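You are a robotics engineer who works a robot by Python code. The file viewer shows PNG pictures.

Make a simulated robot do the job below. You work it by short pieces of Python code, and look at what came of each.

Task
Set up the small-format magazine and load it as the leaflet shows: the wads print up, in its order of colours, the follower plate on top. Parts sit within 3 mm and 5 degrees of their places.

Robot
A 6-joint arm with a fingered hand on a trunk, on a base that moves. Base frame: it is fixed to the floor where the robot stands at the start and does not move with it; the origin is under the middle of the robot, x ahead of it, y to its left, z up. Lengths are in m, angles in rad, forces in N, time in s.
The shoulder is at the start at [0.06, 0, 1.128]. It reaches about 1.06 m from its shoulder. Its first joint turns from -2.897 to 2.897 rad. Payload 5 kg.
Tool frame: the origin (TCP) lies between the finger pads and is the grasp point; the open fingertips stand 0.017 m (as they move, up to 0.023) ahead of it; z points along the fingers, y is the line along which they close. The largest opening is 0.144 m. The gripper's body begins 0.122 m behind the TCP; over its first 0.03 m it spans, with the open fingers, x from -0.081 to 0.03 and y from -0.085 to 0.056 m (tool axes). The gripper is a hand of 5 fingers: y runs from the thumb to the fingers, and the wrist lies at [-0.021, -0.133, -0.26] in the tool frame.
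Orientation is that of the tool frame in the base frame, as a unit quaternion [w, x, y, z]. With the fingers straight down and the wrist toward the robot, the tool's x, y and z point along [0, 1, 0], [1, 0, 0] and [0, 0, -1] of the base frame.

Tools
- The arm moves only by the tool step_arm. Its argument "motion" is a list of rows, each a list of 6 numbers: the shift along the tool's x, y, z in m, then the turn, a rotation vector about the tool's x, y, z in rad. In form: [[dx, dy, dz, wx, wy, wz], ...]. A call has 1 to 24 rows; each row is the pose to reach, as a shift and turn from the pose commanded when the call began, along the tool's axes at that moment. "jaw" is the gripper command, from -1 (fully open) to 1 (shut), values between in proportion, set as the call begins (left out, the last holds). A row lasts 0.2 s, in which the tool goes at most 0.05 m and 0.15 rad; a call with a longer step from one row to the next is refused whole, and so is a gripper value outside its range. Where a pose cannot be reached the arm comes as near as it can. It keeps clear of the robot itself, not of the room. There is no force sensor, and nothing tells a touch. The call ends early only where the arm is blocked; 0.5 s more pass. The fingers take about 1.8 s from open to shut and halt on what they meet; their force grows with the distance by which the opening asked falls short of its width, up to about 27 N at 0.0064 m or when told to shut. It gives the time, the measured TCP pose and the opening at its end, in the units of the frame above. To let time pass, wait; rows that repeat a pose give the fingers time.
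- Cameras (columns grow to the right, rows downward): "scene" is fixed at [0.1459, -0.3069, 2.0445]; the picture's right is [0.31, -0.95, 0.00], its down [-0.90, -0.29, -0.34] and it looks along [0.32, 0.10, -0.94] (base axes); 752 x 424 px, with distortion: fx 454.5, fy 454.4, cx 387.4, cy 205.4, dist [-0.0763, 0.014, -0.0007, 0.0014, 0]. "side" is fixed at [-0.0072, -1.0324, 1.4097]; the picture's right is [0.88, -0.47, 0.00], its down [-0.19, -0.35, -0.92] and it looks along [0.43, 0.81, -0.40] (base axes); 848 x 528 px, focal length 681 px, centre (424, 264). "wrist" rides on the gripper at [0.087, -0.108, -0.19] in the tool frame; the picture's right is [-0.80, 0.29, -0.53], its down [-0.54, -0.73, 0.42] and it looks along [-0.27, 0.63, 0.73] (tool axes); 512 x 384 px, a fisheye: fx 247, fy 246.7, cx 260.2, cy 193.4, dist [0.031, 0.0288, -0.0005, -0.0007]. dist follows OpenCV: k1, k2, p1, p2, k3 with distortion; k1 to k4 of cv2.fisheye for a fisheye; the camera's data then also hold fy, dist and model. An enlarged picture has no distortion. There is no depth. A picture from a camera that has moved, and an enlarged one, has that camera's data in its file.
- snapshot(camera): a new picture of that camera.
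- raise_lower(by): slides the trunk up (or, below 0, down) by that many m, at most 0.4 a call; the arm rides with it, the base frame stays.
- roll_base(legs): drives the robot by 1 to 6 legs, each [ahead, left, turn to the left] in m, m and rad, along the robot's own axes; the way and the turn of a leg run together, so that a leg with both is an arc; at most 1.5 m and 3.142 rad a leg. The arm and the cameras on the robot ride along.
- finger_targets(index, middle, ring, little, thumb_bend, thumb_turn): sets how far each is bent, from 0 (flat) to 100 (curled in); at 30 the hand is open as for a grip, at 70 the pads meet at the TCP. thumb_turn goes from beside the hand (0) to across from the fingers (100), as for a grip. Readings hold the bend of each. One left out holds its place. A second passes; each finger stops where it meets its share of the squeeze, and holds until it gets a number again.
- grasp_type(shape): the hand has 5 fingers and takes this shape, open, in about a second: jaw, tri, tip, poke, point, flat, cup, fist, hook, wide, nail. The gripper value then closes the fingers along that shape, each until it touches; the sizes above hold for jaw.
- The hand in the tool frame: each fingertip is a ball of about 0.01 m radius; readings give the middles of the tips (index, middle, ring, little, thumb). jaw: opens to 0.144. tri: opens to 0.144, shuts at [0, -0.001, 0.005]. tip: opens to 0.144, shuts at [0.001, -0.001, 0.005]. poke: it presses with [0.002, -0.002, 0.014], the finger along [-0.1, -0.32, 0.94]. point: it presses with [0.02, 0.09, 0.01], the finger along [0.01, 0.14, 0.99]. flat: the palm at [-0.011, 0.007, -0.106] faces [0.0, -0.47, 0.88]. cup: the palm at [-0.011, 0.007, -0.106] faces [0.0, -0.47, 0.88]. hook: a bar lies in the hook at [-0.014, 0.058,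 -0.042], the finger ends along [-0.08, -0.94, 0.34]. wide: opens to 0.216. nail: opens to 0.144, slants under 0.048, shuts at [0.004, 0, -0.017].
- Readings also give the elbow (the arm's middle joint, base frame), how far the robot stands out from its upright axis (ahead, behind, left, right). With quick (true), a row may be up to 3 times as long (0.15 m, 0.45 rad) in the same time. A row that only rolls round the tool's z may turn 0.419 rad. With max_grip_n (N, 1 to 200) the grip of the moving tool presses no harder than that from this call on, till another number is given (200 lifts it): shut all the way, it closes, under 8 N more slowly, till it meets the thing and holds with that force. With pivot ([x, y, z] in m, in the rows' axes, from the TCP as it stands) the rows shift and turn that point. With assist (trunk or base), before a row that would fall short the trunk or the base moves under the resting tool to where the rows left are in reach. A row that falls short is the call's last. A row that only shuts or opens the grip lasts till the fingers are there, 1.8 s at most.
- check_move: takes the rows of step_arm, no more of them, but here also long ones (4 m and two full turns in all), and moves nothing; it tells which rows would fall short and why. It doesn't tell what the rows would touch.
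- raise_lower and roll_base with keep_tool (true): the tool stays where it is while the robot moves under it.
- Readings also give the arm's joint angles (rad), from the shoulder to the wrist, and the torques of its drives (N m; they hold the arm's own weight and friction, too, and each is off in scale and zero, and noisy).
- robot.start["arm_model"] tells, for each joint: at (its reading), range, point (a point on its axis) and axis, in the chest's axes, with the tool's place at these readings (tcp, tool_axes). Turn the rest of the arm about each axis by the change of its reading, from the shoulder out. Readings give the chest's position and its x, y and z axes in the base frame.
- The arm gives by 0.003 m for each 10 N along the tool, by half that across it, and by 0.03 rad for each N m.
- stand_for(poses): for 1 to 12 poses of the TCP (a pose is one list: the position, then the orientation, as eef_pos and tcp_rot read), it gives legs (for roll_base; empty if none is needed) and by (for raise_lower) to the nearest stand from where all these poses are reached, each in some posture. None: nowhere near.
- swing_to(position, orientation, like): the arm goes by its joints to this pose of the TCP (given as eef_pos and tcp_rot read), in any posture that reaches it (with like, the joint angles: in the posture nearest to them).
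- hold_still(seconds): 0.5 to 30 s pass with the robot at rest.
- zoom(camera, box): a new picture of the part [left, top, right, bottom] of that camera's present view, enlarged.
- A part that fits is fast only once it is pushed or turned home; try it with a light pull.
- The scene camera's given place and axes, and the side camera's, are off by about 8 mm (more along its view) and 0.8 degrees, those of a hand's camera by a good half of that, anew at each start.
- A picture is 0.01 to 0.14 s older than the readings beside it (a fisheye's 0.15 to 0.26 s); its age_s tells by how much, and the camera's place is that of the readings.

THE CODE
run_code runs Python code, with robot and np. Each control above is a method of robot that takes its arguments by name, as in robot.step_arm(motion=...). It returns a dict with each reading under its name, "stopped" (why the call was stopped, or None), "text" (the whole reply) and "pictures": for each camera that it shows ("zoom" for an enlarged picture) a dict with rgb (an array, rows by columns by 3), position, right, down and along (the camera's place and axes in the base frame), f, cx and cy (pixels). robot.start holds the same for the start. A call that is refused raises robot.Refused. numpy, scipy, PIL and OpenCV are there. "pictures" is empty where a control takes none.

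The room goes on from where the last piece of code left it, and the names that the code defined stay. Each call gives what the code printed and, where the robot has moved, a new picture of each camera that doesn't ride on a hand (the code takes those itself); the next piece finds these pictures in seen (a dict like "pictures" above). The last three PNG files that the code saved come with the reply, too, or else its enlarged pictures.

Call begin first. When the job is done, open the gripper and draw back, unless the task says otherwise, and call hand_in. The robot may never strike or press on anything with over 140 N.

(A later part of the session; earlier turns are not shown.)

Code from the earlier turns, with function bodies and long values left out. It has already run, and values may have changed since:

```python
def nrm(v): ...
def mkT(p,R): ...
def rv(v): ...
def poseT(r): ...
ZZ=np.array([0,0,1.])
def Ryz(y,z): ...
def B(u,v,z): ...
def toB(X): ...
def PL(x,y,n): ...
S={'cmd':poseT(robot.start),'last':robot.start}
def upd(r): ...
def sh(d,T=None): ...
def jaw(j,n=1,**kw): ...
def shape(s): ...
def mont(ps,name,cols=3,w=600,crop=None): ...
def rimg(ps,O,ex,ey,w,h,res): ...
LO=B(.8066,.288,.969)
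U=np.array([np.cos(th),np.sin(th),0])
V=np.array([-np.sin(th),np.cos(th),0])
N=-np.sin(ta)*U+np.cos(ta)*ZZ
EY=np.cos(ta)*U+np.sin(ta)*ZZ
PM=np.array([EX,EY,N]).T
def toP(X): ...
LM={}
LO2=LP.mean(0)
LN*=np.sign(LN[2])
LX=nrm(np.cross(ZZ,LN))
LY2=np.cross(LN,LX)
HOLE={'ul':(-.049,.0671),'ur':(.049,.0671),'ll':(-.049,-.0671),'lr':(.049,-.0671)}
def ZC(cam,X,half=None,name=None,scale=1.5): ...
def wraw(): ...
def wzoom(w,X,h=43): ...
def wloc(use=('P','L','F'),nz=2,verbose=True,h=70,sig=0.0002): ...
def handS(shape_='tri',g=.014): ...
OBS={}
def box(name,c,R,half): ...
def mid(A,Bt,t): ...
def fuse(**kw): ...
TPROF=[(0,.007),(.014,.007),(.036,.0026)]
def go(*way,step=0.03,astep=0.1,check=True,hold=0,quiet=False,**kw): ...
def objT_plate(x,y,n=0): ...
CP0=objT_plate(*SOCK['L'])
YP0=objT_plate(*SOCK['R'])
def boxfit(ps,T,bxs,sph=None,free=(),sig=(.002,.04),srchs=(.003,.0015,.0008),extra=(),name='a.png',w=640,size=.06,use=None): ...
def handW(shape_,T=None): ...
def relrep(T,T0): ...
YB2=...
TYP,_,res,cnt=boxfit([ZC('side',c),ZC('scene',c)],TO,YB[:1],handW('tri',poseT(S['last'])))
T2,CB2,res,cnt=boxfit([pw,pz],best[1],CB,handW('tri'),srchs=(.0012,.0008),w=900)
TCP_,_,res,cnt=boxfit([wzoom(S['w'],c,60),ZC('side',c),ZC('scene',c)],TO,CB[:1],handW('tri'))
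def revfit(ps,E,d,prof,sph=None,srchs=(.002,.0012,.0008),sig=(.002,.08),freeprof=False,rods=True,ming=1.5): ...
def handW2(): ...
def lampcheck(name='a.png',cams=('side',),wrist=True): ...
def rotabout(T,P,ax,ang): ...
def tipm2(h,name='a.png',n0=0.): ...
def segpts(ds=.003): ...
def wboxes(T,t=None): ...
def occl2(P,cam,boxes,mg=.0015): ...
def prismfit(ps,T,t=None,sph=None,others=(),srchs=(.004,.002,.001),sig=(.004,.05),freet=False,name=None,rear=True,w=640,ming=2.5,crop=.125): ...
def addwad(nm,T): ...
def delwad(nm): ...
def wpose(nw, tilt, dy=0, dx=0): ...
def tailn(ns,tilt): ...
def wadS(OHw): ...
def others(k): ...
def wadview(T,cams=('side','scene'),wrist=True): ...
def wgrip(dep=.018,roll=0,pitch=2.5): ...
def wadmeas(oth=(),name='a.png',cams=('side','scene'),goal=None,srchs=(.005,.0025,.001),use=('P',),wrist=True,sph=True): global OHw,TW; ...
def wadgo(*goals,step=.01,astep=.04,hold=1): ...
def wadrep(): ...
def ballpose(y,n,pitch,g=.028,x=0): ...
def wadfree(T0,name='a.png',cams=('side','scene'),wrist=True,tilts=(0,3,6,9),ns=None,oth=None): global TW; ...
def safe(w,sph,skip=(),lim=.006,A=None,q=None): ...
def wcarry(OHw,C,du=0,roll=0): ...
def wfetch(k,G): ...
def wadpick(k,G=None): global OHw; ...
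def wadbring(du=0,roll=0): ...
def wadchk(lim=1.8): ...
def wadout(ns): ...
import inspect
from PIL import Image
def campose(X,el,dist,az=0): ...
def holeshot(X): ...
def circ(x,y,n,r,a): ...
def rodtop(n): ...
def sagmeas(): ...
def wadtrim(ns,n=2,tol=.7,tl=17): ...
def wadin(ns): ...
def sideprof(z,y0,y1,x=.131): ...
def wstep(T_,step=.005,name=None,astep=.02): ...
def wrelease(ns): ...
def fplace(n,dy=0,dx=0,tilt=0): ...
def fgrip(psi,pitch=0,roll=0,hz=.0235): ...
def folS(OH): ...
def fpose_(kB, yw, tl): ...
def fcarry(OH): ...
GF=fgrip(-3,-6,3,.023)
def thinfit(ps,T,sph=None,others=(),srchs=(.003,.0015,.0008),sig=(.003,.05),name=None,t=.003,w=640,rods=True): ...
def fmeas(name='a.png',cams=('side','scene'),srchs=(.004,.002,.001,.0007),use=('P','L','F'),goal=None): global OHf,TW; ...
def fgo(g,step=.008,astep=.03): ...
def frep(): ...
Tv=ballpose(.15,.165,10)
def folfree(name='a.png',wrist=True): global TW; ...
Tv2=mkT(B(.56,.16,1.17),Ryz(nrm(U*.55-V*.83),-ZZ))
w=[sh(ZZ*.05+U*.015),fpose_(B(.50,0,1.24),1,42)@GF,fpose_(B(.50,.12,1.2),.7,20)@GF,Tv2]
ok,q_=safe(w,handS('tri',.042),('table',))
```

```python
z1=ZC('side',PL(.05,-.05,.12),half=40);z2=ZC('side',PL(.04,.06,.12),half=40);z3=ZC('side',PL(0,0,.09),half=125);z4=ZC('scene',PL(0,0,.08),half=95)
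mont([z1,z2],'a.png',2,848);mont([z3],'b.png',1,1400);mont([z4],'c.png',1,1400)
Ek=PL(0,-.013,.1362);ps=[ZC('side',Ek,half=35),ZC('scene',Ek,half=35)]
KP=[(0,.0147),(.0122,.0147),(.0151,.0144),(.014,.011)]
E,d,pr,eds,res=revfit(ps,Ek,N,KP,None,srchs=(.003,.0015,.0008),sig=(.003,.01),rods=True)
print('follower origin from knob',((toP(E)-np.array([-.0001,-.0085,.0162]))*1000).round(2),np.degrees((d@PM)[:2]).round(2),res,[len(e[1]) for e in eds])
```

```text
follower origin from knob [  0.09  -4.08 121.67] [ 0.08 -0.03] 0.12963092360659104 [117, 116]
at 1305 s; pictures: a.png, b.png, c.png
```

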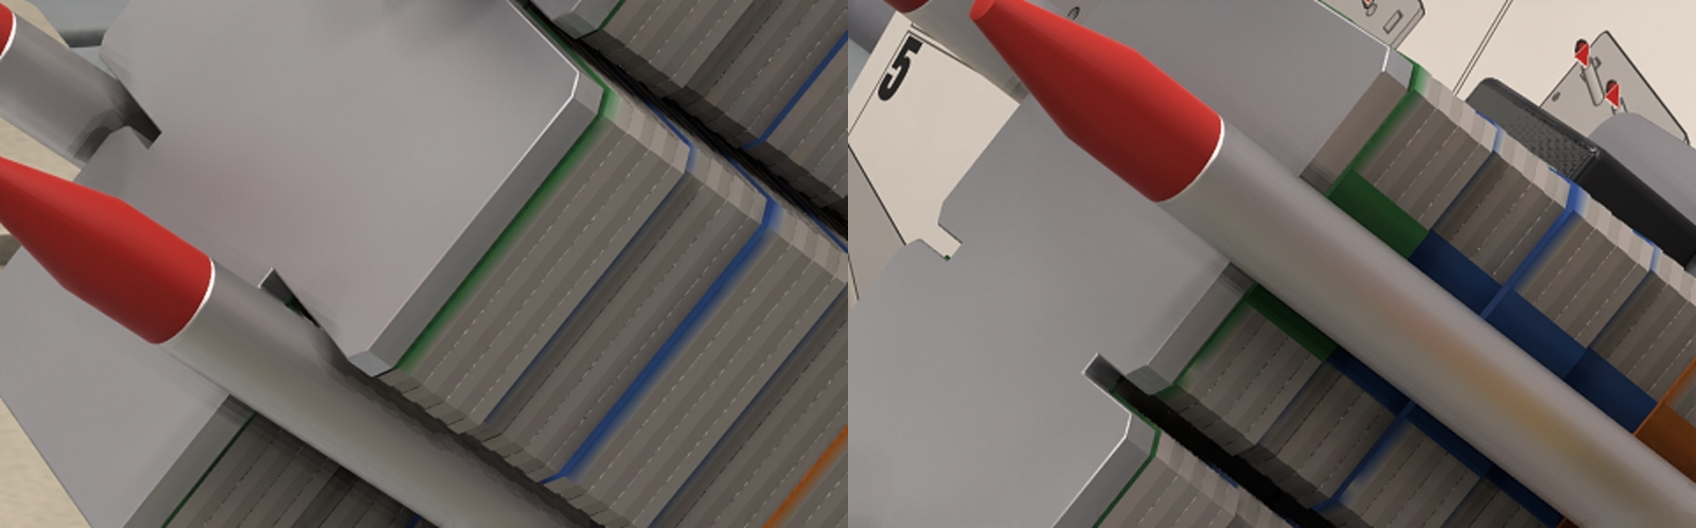

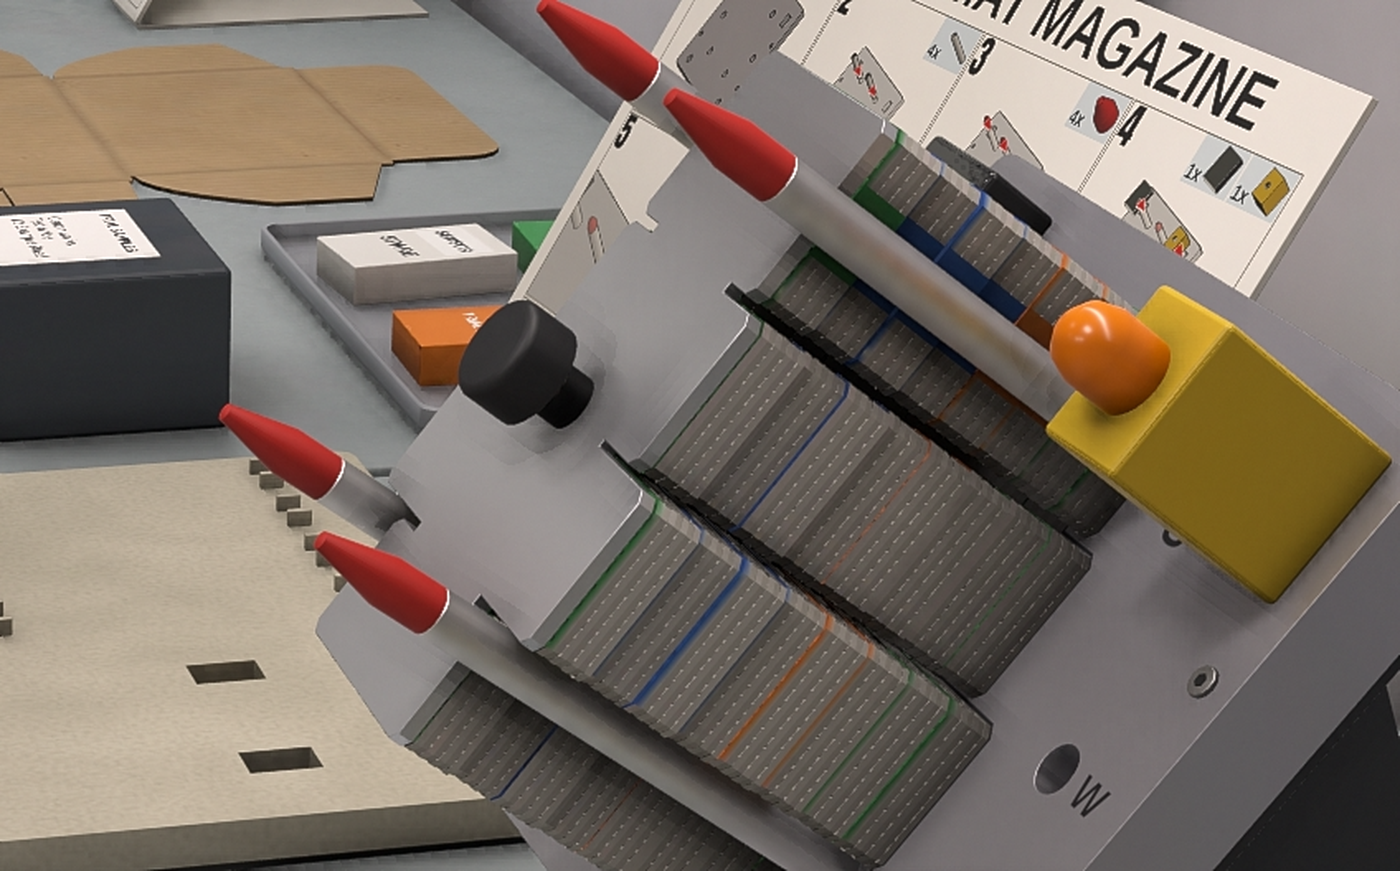

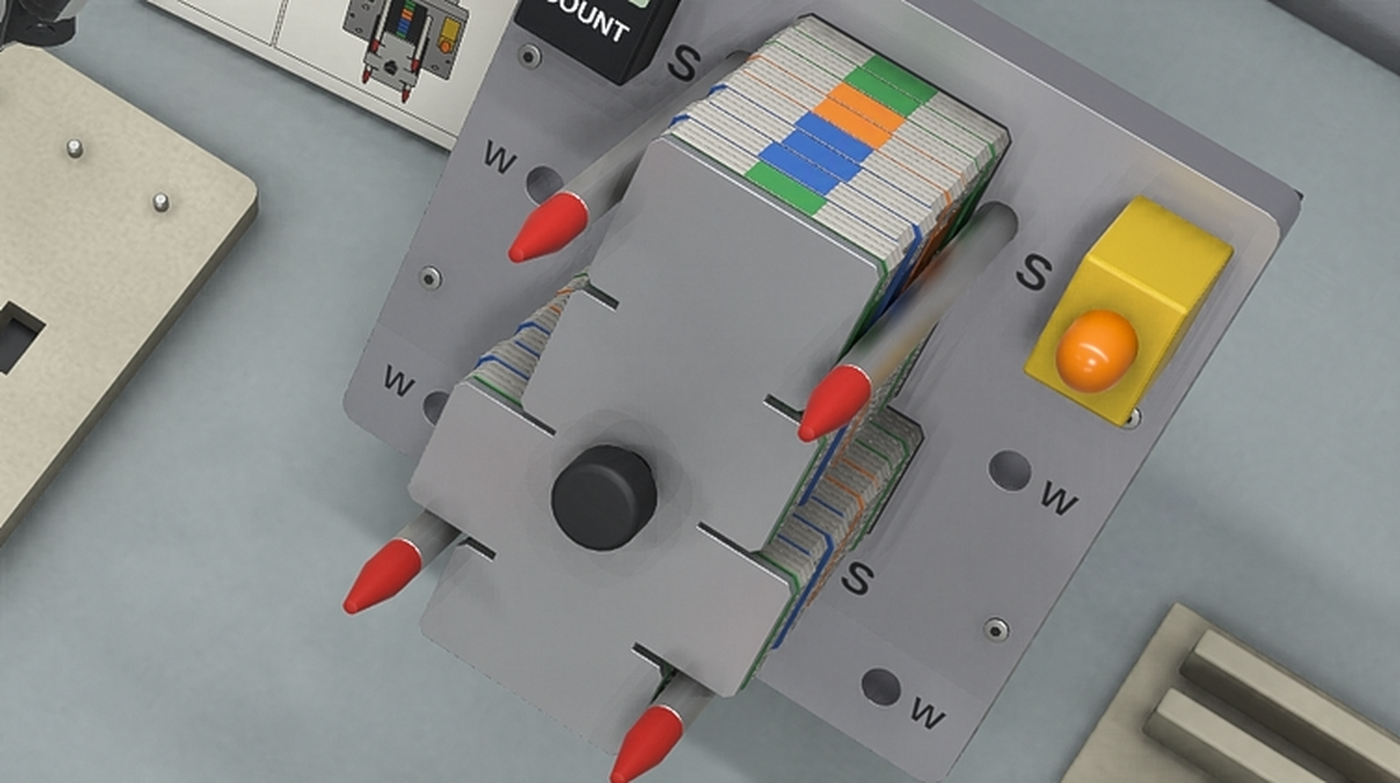

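```python
print([ (k,np.round(toB(v),4).tolist()) for k,v in (('LO',LO),('LO2',LO2),('LX',LX),('LY2',LY2),('LN',LN))])
print({k:np.round(toB(l['X']),3).tolist() for k,l in LM.items() if k.startswith('L')})
w_,_=wraw();Image.fromarray(w_['rgb']).resize((1024,768),Image.LANCZOS).save('a.png')
```

```text
[('LO', [0.8117, 0.2732, 0.969]), ('LO2', [0.8153, 0.261, 0.9959]), ('LX', [0.0972, -0.9953, 0.0]), ('LY2', [0.4977, 0.0486, 0.866]), ('LN', [-0.8619, -0.0842, 0.5001])]
{'L_n2': [0.854, 0.362, 1.079], 'L_n6': [0.81, 0.359, 1.004], 'L_n10': [0.767, 0.351, 0.928], 'L_n3': [0.863, 0.262, 1.079], 'L_n4': [0.873, 0.162, 1.079], 'L_n7': [0.82, 0.259, 1.004], 'L_n8': [0.83, 0.158, 1.004], 'L_fr': [0.79, 0.139, 0.932], 'L_p2': [0.84, 0.324, 1.049], 'L_p3': [0.85, 0.227, 1.05], 'L_p4': [0.862, 0.122, 1.053], 'L_p6': [0.797, 0.32, 0.974], 'L_p7': [0.806, 0.223, 0.973], 'L_p8': [0.815, 0.119, 0.971], 'L_p9': [0.743, 0.419, 0.898], 'L_p10': [0.753, 0.317, 0.898], 'L_p11': [0.764, 0.222, 0.901], 'L_p12': [0.769, 0.107, 0.891], 'L_p5': [0.783, 0.411, 0.966], 'L_t1': [0.875, 0.29, 1.104], 'L_t2': [0.882, 0.202, 1.101], 'L_t3': [0.889, 0.124, 1.1], 'L_i5': [0.807, 0.381, 1.003], 'L_i9': [0.764, 0.375, 0.926], 'L_i10': [0.773, 0.275, 0.926], 'L_i6': [0.817, 0.278, 1.001]}
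at 1305 s; pictures: a.png
```

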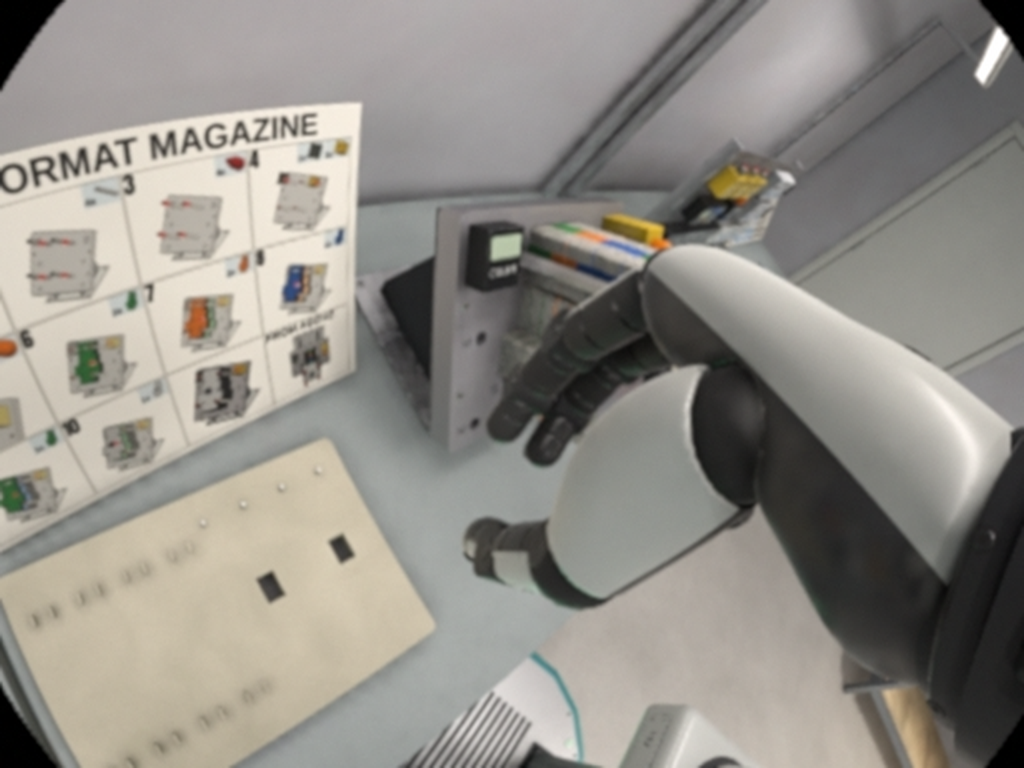

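```python
Rl=rv(-V*np.radians(20))@Ryz(U,-ZZ);Tl=mkT(B(.70,.21,1.04),Rl)
w=[mkT(B(.62,.19,1.13),mid(S['cmd'],Tl,.6)[:3,:3]),Tl];ok,q_=safe(w,handS('tri',.042),('table',));print(ok,q_.round(2));assert ok
go(*w,step=.03,astep=.1,hold=1,quiet=True);wloc()
def panel(k,h=43,sz=(.1,.088)):
    X=LM[k]['X'];z=wzoom(S['w'],X,h);return rimg([z],X,LX,LY2,sz[0],sz[1],.00014)
ims=[panel(k,48) for k in ('L_p2','L_p3','L_p4','L_p5')];mont(ims,'a.png',2,715)
ims=[panel(k,43) for k in ('L_p9','L_p10','L_p11','L_p12')];mont(ims,'b.png',2,715)
```

```text
reach True 20 20 q2min 0.01 q4min 1.73 q6 0.37..1.58 [('leaflet', 88.8, 19), ('plate', 109.9, 19), ('counterP', 112.0, 17)]
True [-0.11  0.22  0.    2.03 -1.86  0.37  1.89]
wloc n=13 res=0.08 true B [0.7023 0.2089 1.0405] true-cmd mm [ 2.3 -1.1  0.5] deg [-0.05 -0.08 -0.24]
at 1308 s; pictures: scene, side, a.png, b.png
```

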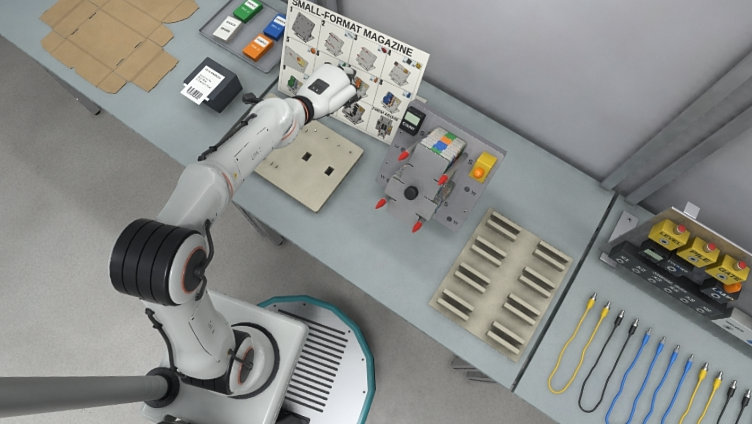

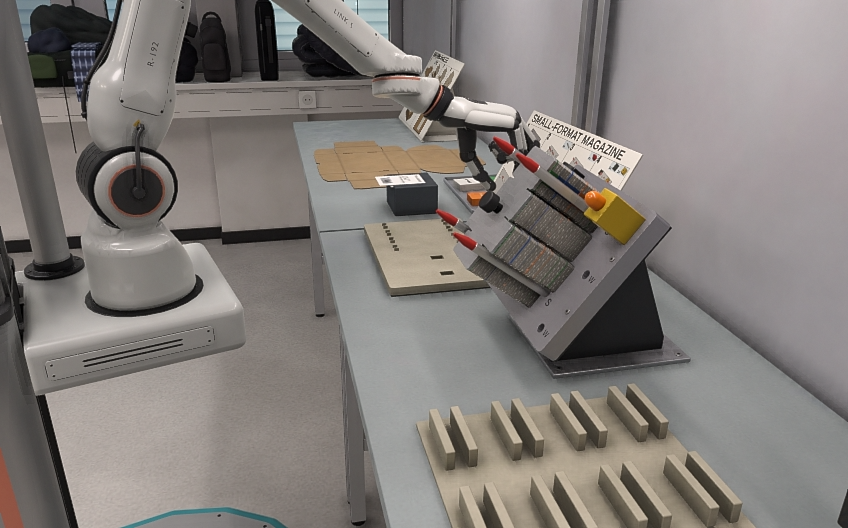

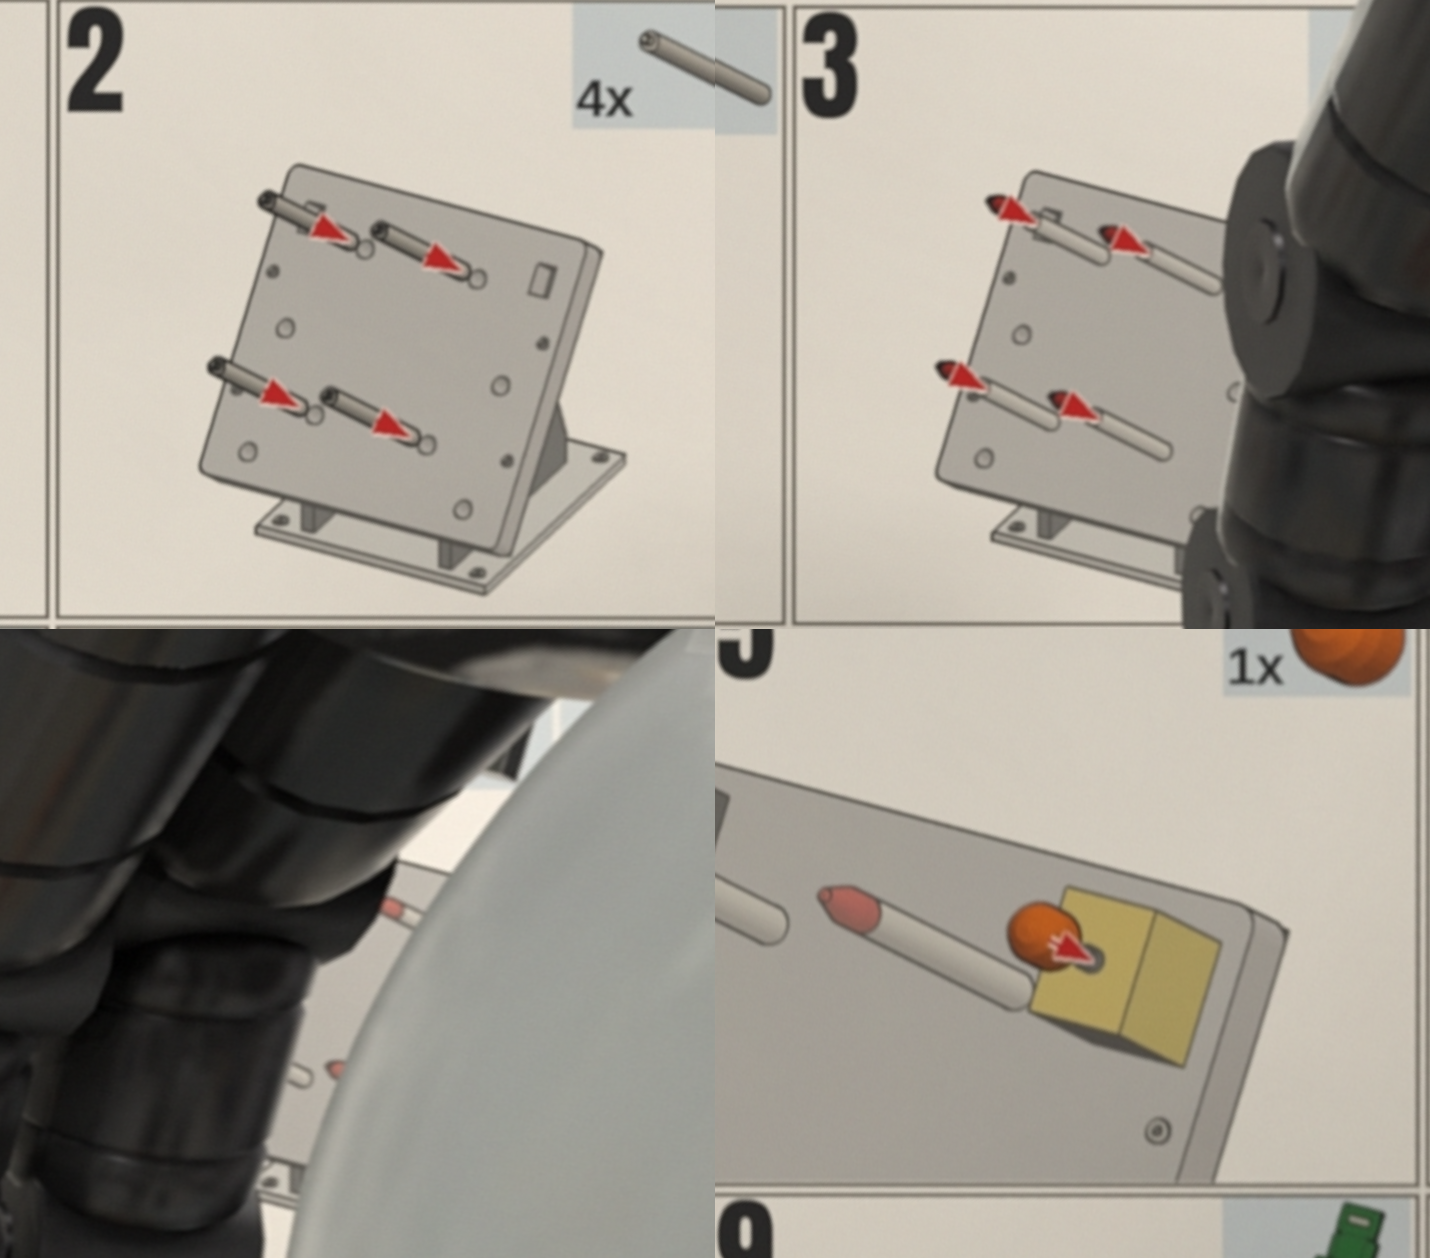

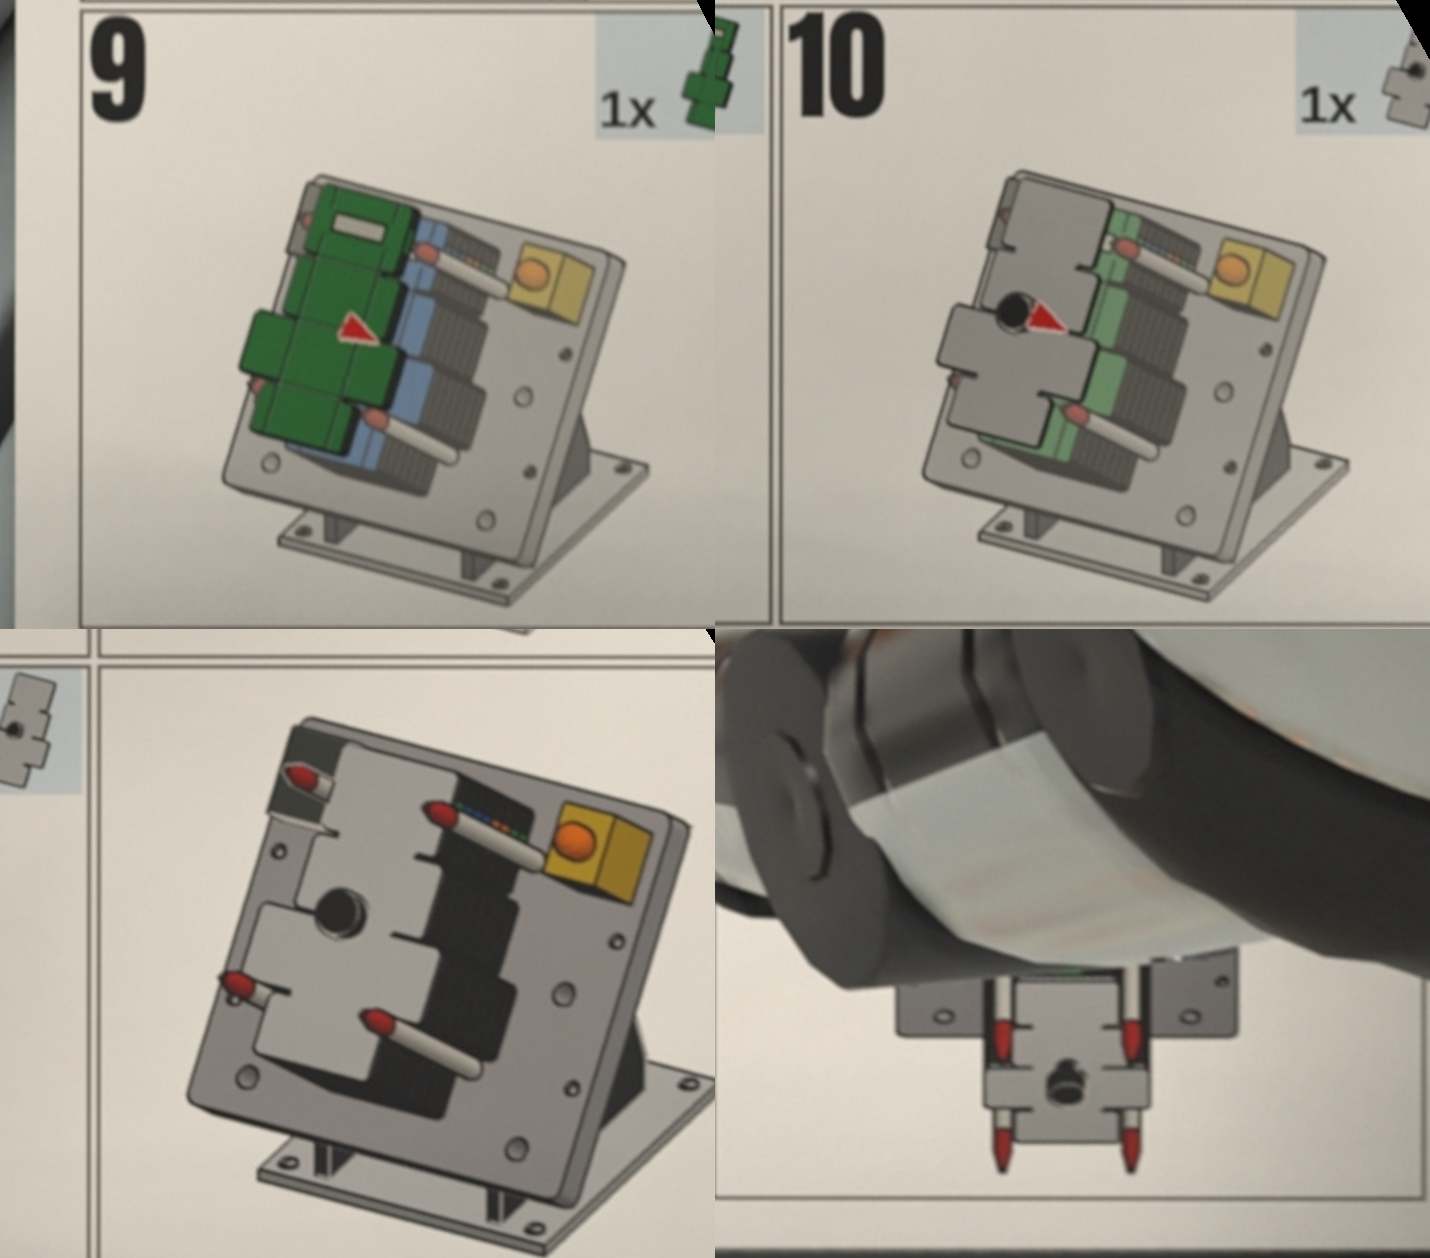

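```python
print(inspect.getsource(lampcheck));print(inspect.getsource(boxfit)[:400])
Tb=mkT(B(.50,.16,1.22),Ryz(U,-ZZ))
w=[mkT(B(.62,.19,1.13),mid(S['cmd'],Tb,.6)[:3,:3]),Tb];ok,q_=safe(w,handS('tri',.144),('table',));print(ok,q_.round(2));assert ok
go(*w,step=.03,astep=.1,hold=1,quiet=True);wloc()
for h in HOLE:
    sg=.0051 if h[0]=='l' else .0031;d=nrm(N-EY*sg/.145);E=PL(HOLE[h][0],HOLE[h][1]-sg,.1452)
    ps=[ZC('side',E+d*.01),ZC('scene',E+d*.01)];E,d,pr,eds,res=revfit(ps,E,d,TPROF,None,rods=False,srchs=(.002,.0012,.0008),sig=(.003,.03))
    print(h,'tip base',((toP(E)-np.r_[HOLE[h],.145])*1000).round(2),'tilt',np.degrees((d@PM)[:2]).round(1),round(res,3))
for nm_,BX,T_,g_ in (('yellow',YB2,TYP,YP0),('counter',CB2,TCP_,CP0)):
    c=T_[:3,3]+N*.02;ps=[ZC('scene',c),ZC('side',c),wzoom(S['w'],c,43)] if nm_=='counter' else [ZC('scene',c),ZC('side',c)]
    if nm_=='counter': ps.pop(1)
    T2,_,res,cnt=boxfit(ps,T_,BX,None,name={'yellow':'a.png','counter':'b.png'}[nm_],srchs=(.0015,.0008),sig=(.002,.03),size=.055)
    print(nm_,'since fitted',relrep(T2,T_),'| to its place',relrep(T2,g_),round(res,2),cnt)
```

```text
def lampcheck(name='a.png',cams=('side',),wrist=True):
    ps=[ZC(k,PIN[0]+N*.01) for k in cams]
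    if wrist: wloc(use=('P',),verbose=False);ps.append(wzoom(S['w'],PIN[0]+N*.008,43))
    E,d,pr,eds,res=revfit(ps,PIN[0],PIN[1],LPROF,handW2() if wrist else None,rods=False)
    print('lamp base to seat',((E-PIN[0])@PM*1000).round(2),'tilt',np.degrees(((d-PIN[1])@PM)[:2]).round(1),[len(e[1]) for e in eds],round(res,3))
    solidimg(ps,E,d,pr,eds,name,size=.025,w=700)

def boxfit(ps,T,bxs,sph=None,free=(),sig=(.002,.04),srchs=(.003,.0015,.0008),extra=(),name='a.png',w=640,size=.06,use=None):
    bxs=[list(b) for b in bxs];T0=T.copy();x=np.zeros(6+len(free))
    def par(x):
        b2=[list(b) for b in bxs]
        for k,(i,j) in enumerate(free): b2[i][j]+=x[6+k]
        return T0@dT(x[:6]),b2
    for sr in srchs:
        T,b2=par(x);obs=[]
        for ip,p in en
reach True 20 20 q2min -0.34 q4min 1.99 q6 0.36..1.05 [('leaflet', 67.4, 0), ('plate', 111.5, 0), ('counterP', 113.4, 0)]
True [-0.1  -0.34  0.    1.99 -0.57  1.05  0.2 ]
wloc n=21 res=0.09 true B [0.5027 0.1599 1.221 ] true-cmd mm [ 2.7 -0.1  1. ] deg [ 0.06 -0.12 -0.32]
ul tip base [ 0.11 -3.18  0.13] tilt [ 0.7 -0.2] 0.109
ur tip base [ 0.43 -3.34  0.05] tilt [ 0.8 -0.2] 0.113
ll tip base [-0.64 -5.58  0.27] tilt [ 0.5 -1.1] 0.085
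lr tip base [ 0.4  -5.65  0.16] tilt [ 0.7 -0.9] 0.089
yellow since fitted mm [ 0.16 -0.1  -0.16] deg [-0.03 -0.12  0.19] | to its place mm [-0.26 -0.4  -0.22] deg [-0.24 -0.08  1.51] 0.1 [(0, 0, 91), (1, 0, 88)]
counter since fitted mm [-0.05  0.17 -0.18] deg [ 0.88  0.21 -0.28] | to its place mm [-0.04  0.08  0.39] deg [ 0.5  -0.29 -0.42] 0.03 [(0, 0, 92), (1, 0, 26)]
at 1311 s; pictures: scene, side, a.png, b.png
```

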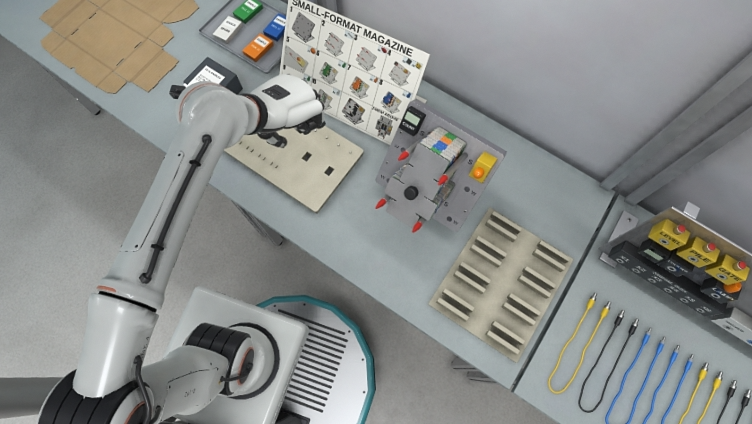

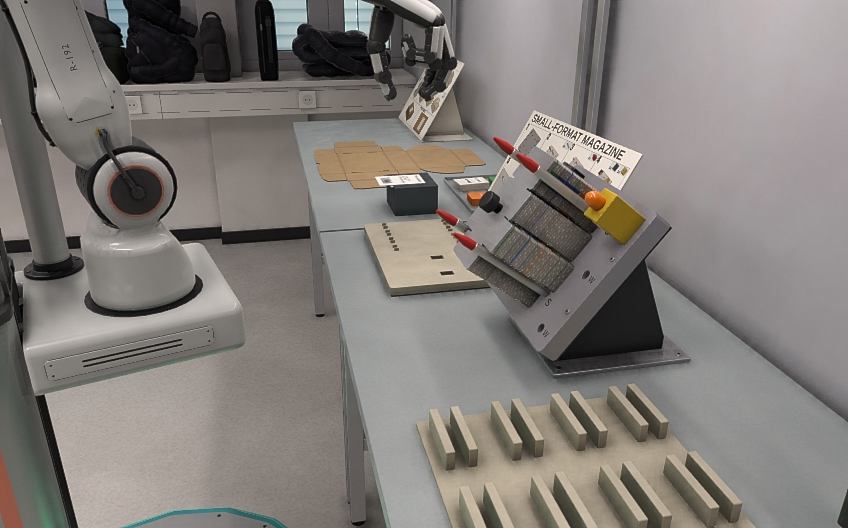

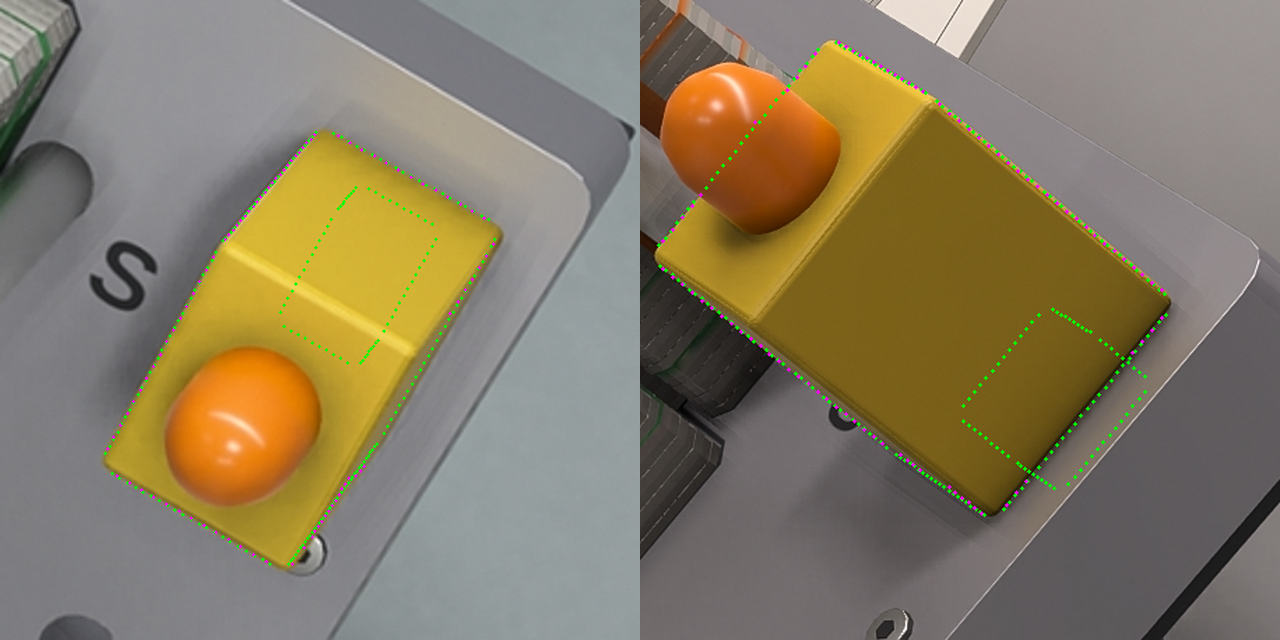

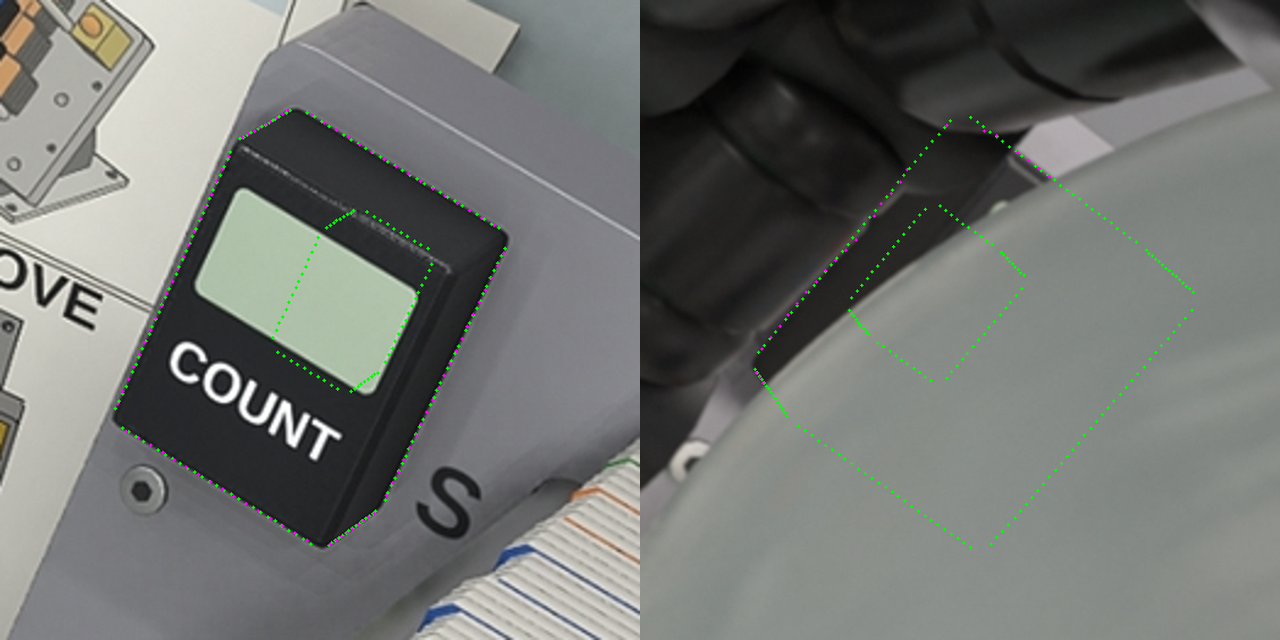

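```python
shape('jaw');jaw(-1,2);upd(robot.hold_still(seconds=10))
lampcheck('a.png',cams=('side','scene'),wrist=False)
Ek=PL(0,-.0126,.1378);ps=[ZC('side',Ek,half=35),ZC('scene',Ek,half=35)]
E,d,pr,eds,res=revfit(ps,Ek,N,KP,None,srchs=(.002,.0012,.0008),sig=(.003,.01),rods=True)
print('follower from knob',((toP(E)-np.array([-.0001,-.0085,.0162]))*1000).round(2),np.degrees((d@PM)[:2]).round(2),'opening',S['last']['opening'])
now={c:robot.snapshot(camera=c)['pictures'][c] for c in ('scene','side')}
mont([robot.start['pictures']['scene'],now['scene'],robot.start['pictures']['side'],now['side']],'b.png',2,848)
```

```text
lamp base to seat [-0.08 -0.06 -0.21] tilt [-0.9  0.3] [132, 124] 0.046
follower from knob [  0.1   -4.08 121.68] [ 0.08 -0.04] opening 0.1364
at 1325 s; pictures: scene, side, a.png, b.png
```

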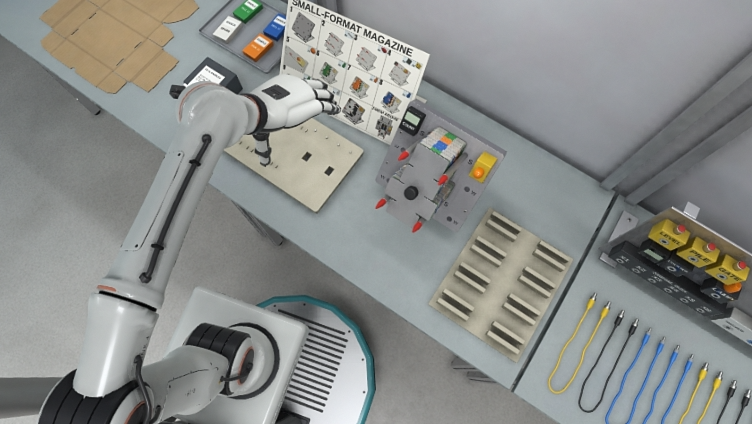

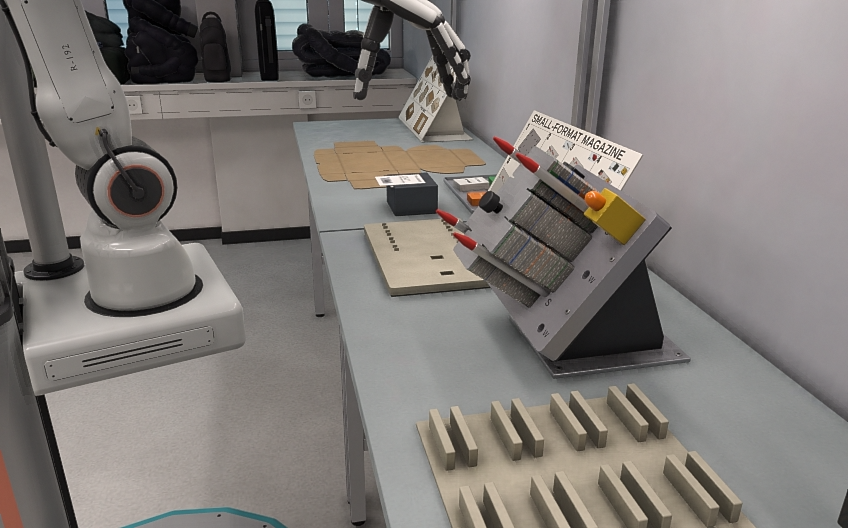

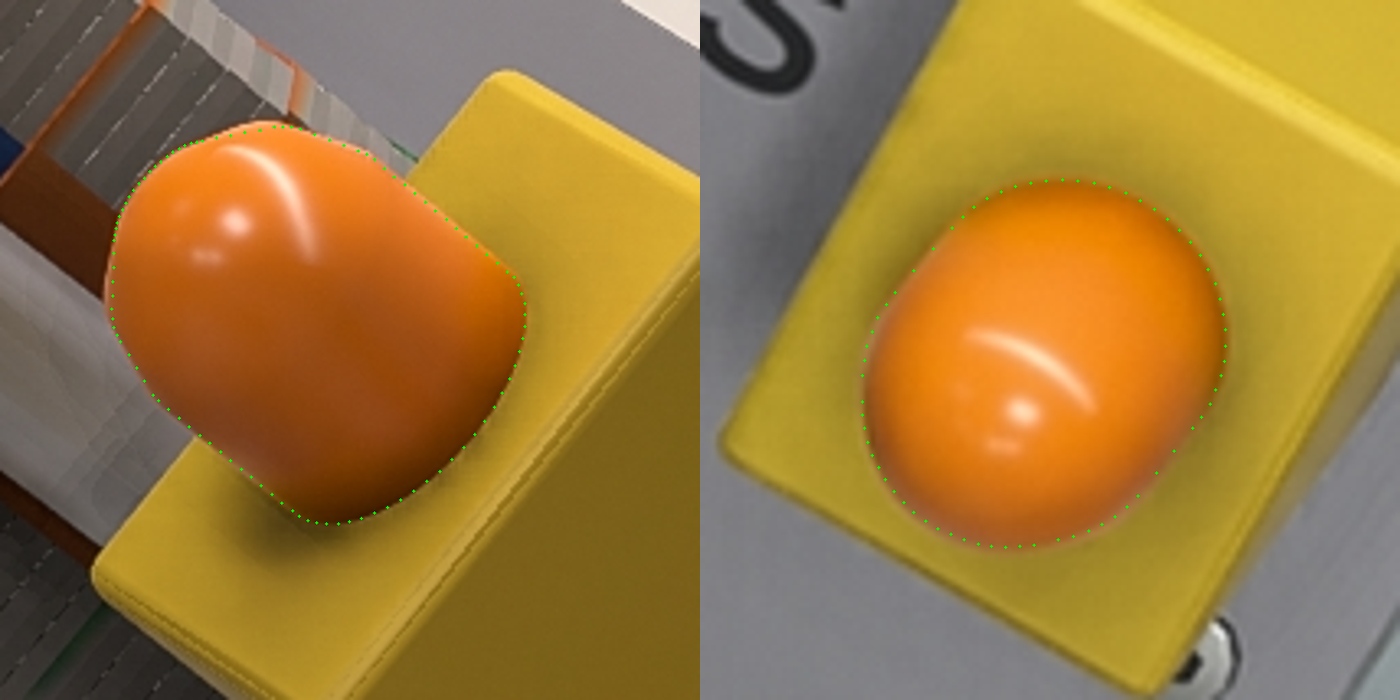

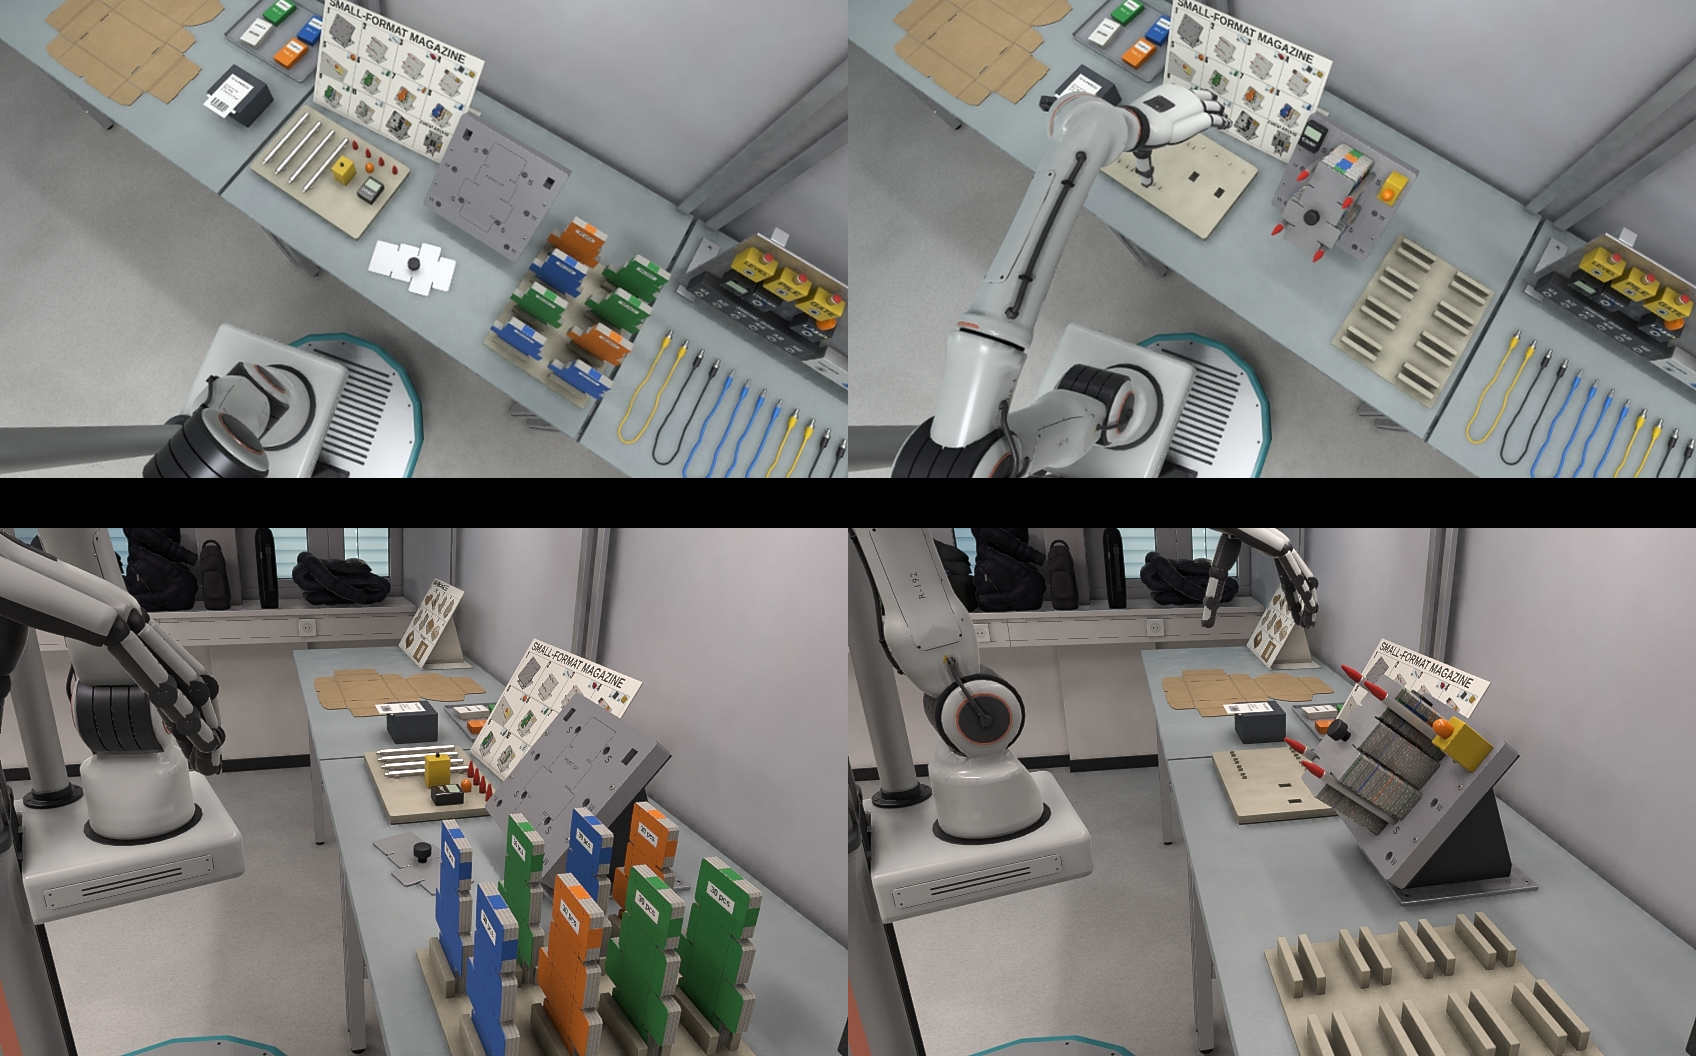

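Request:
hand_in()

```text
Handed in.
```

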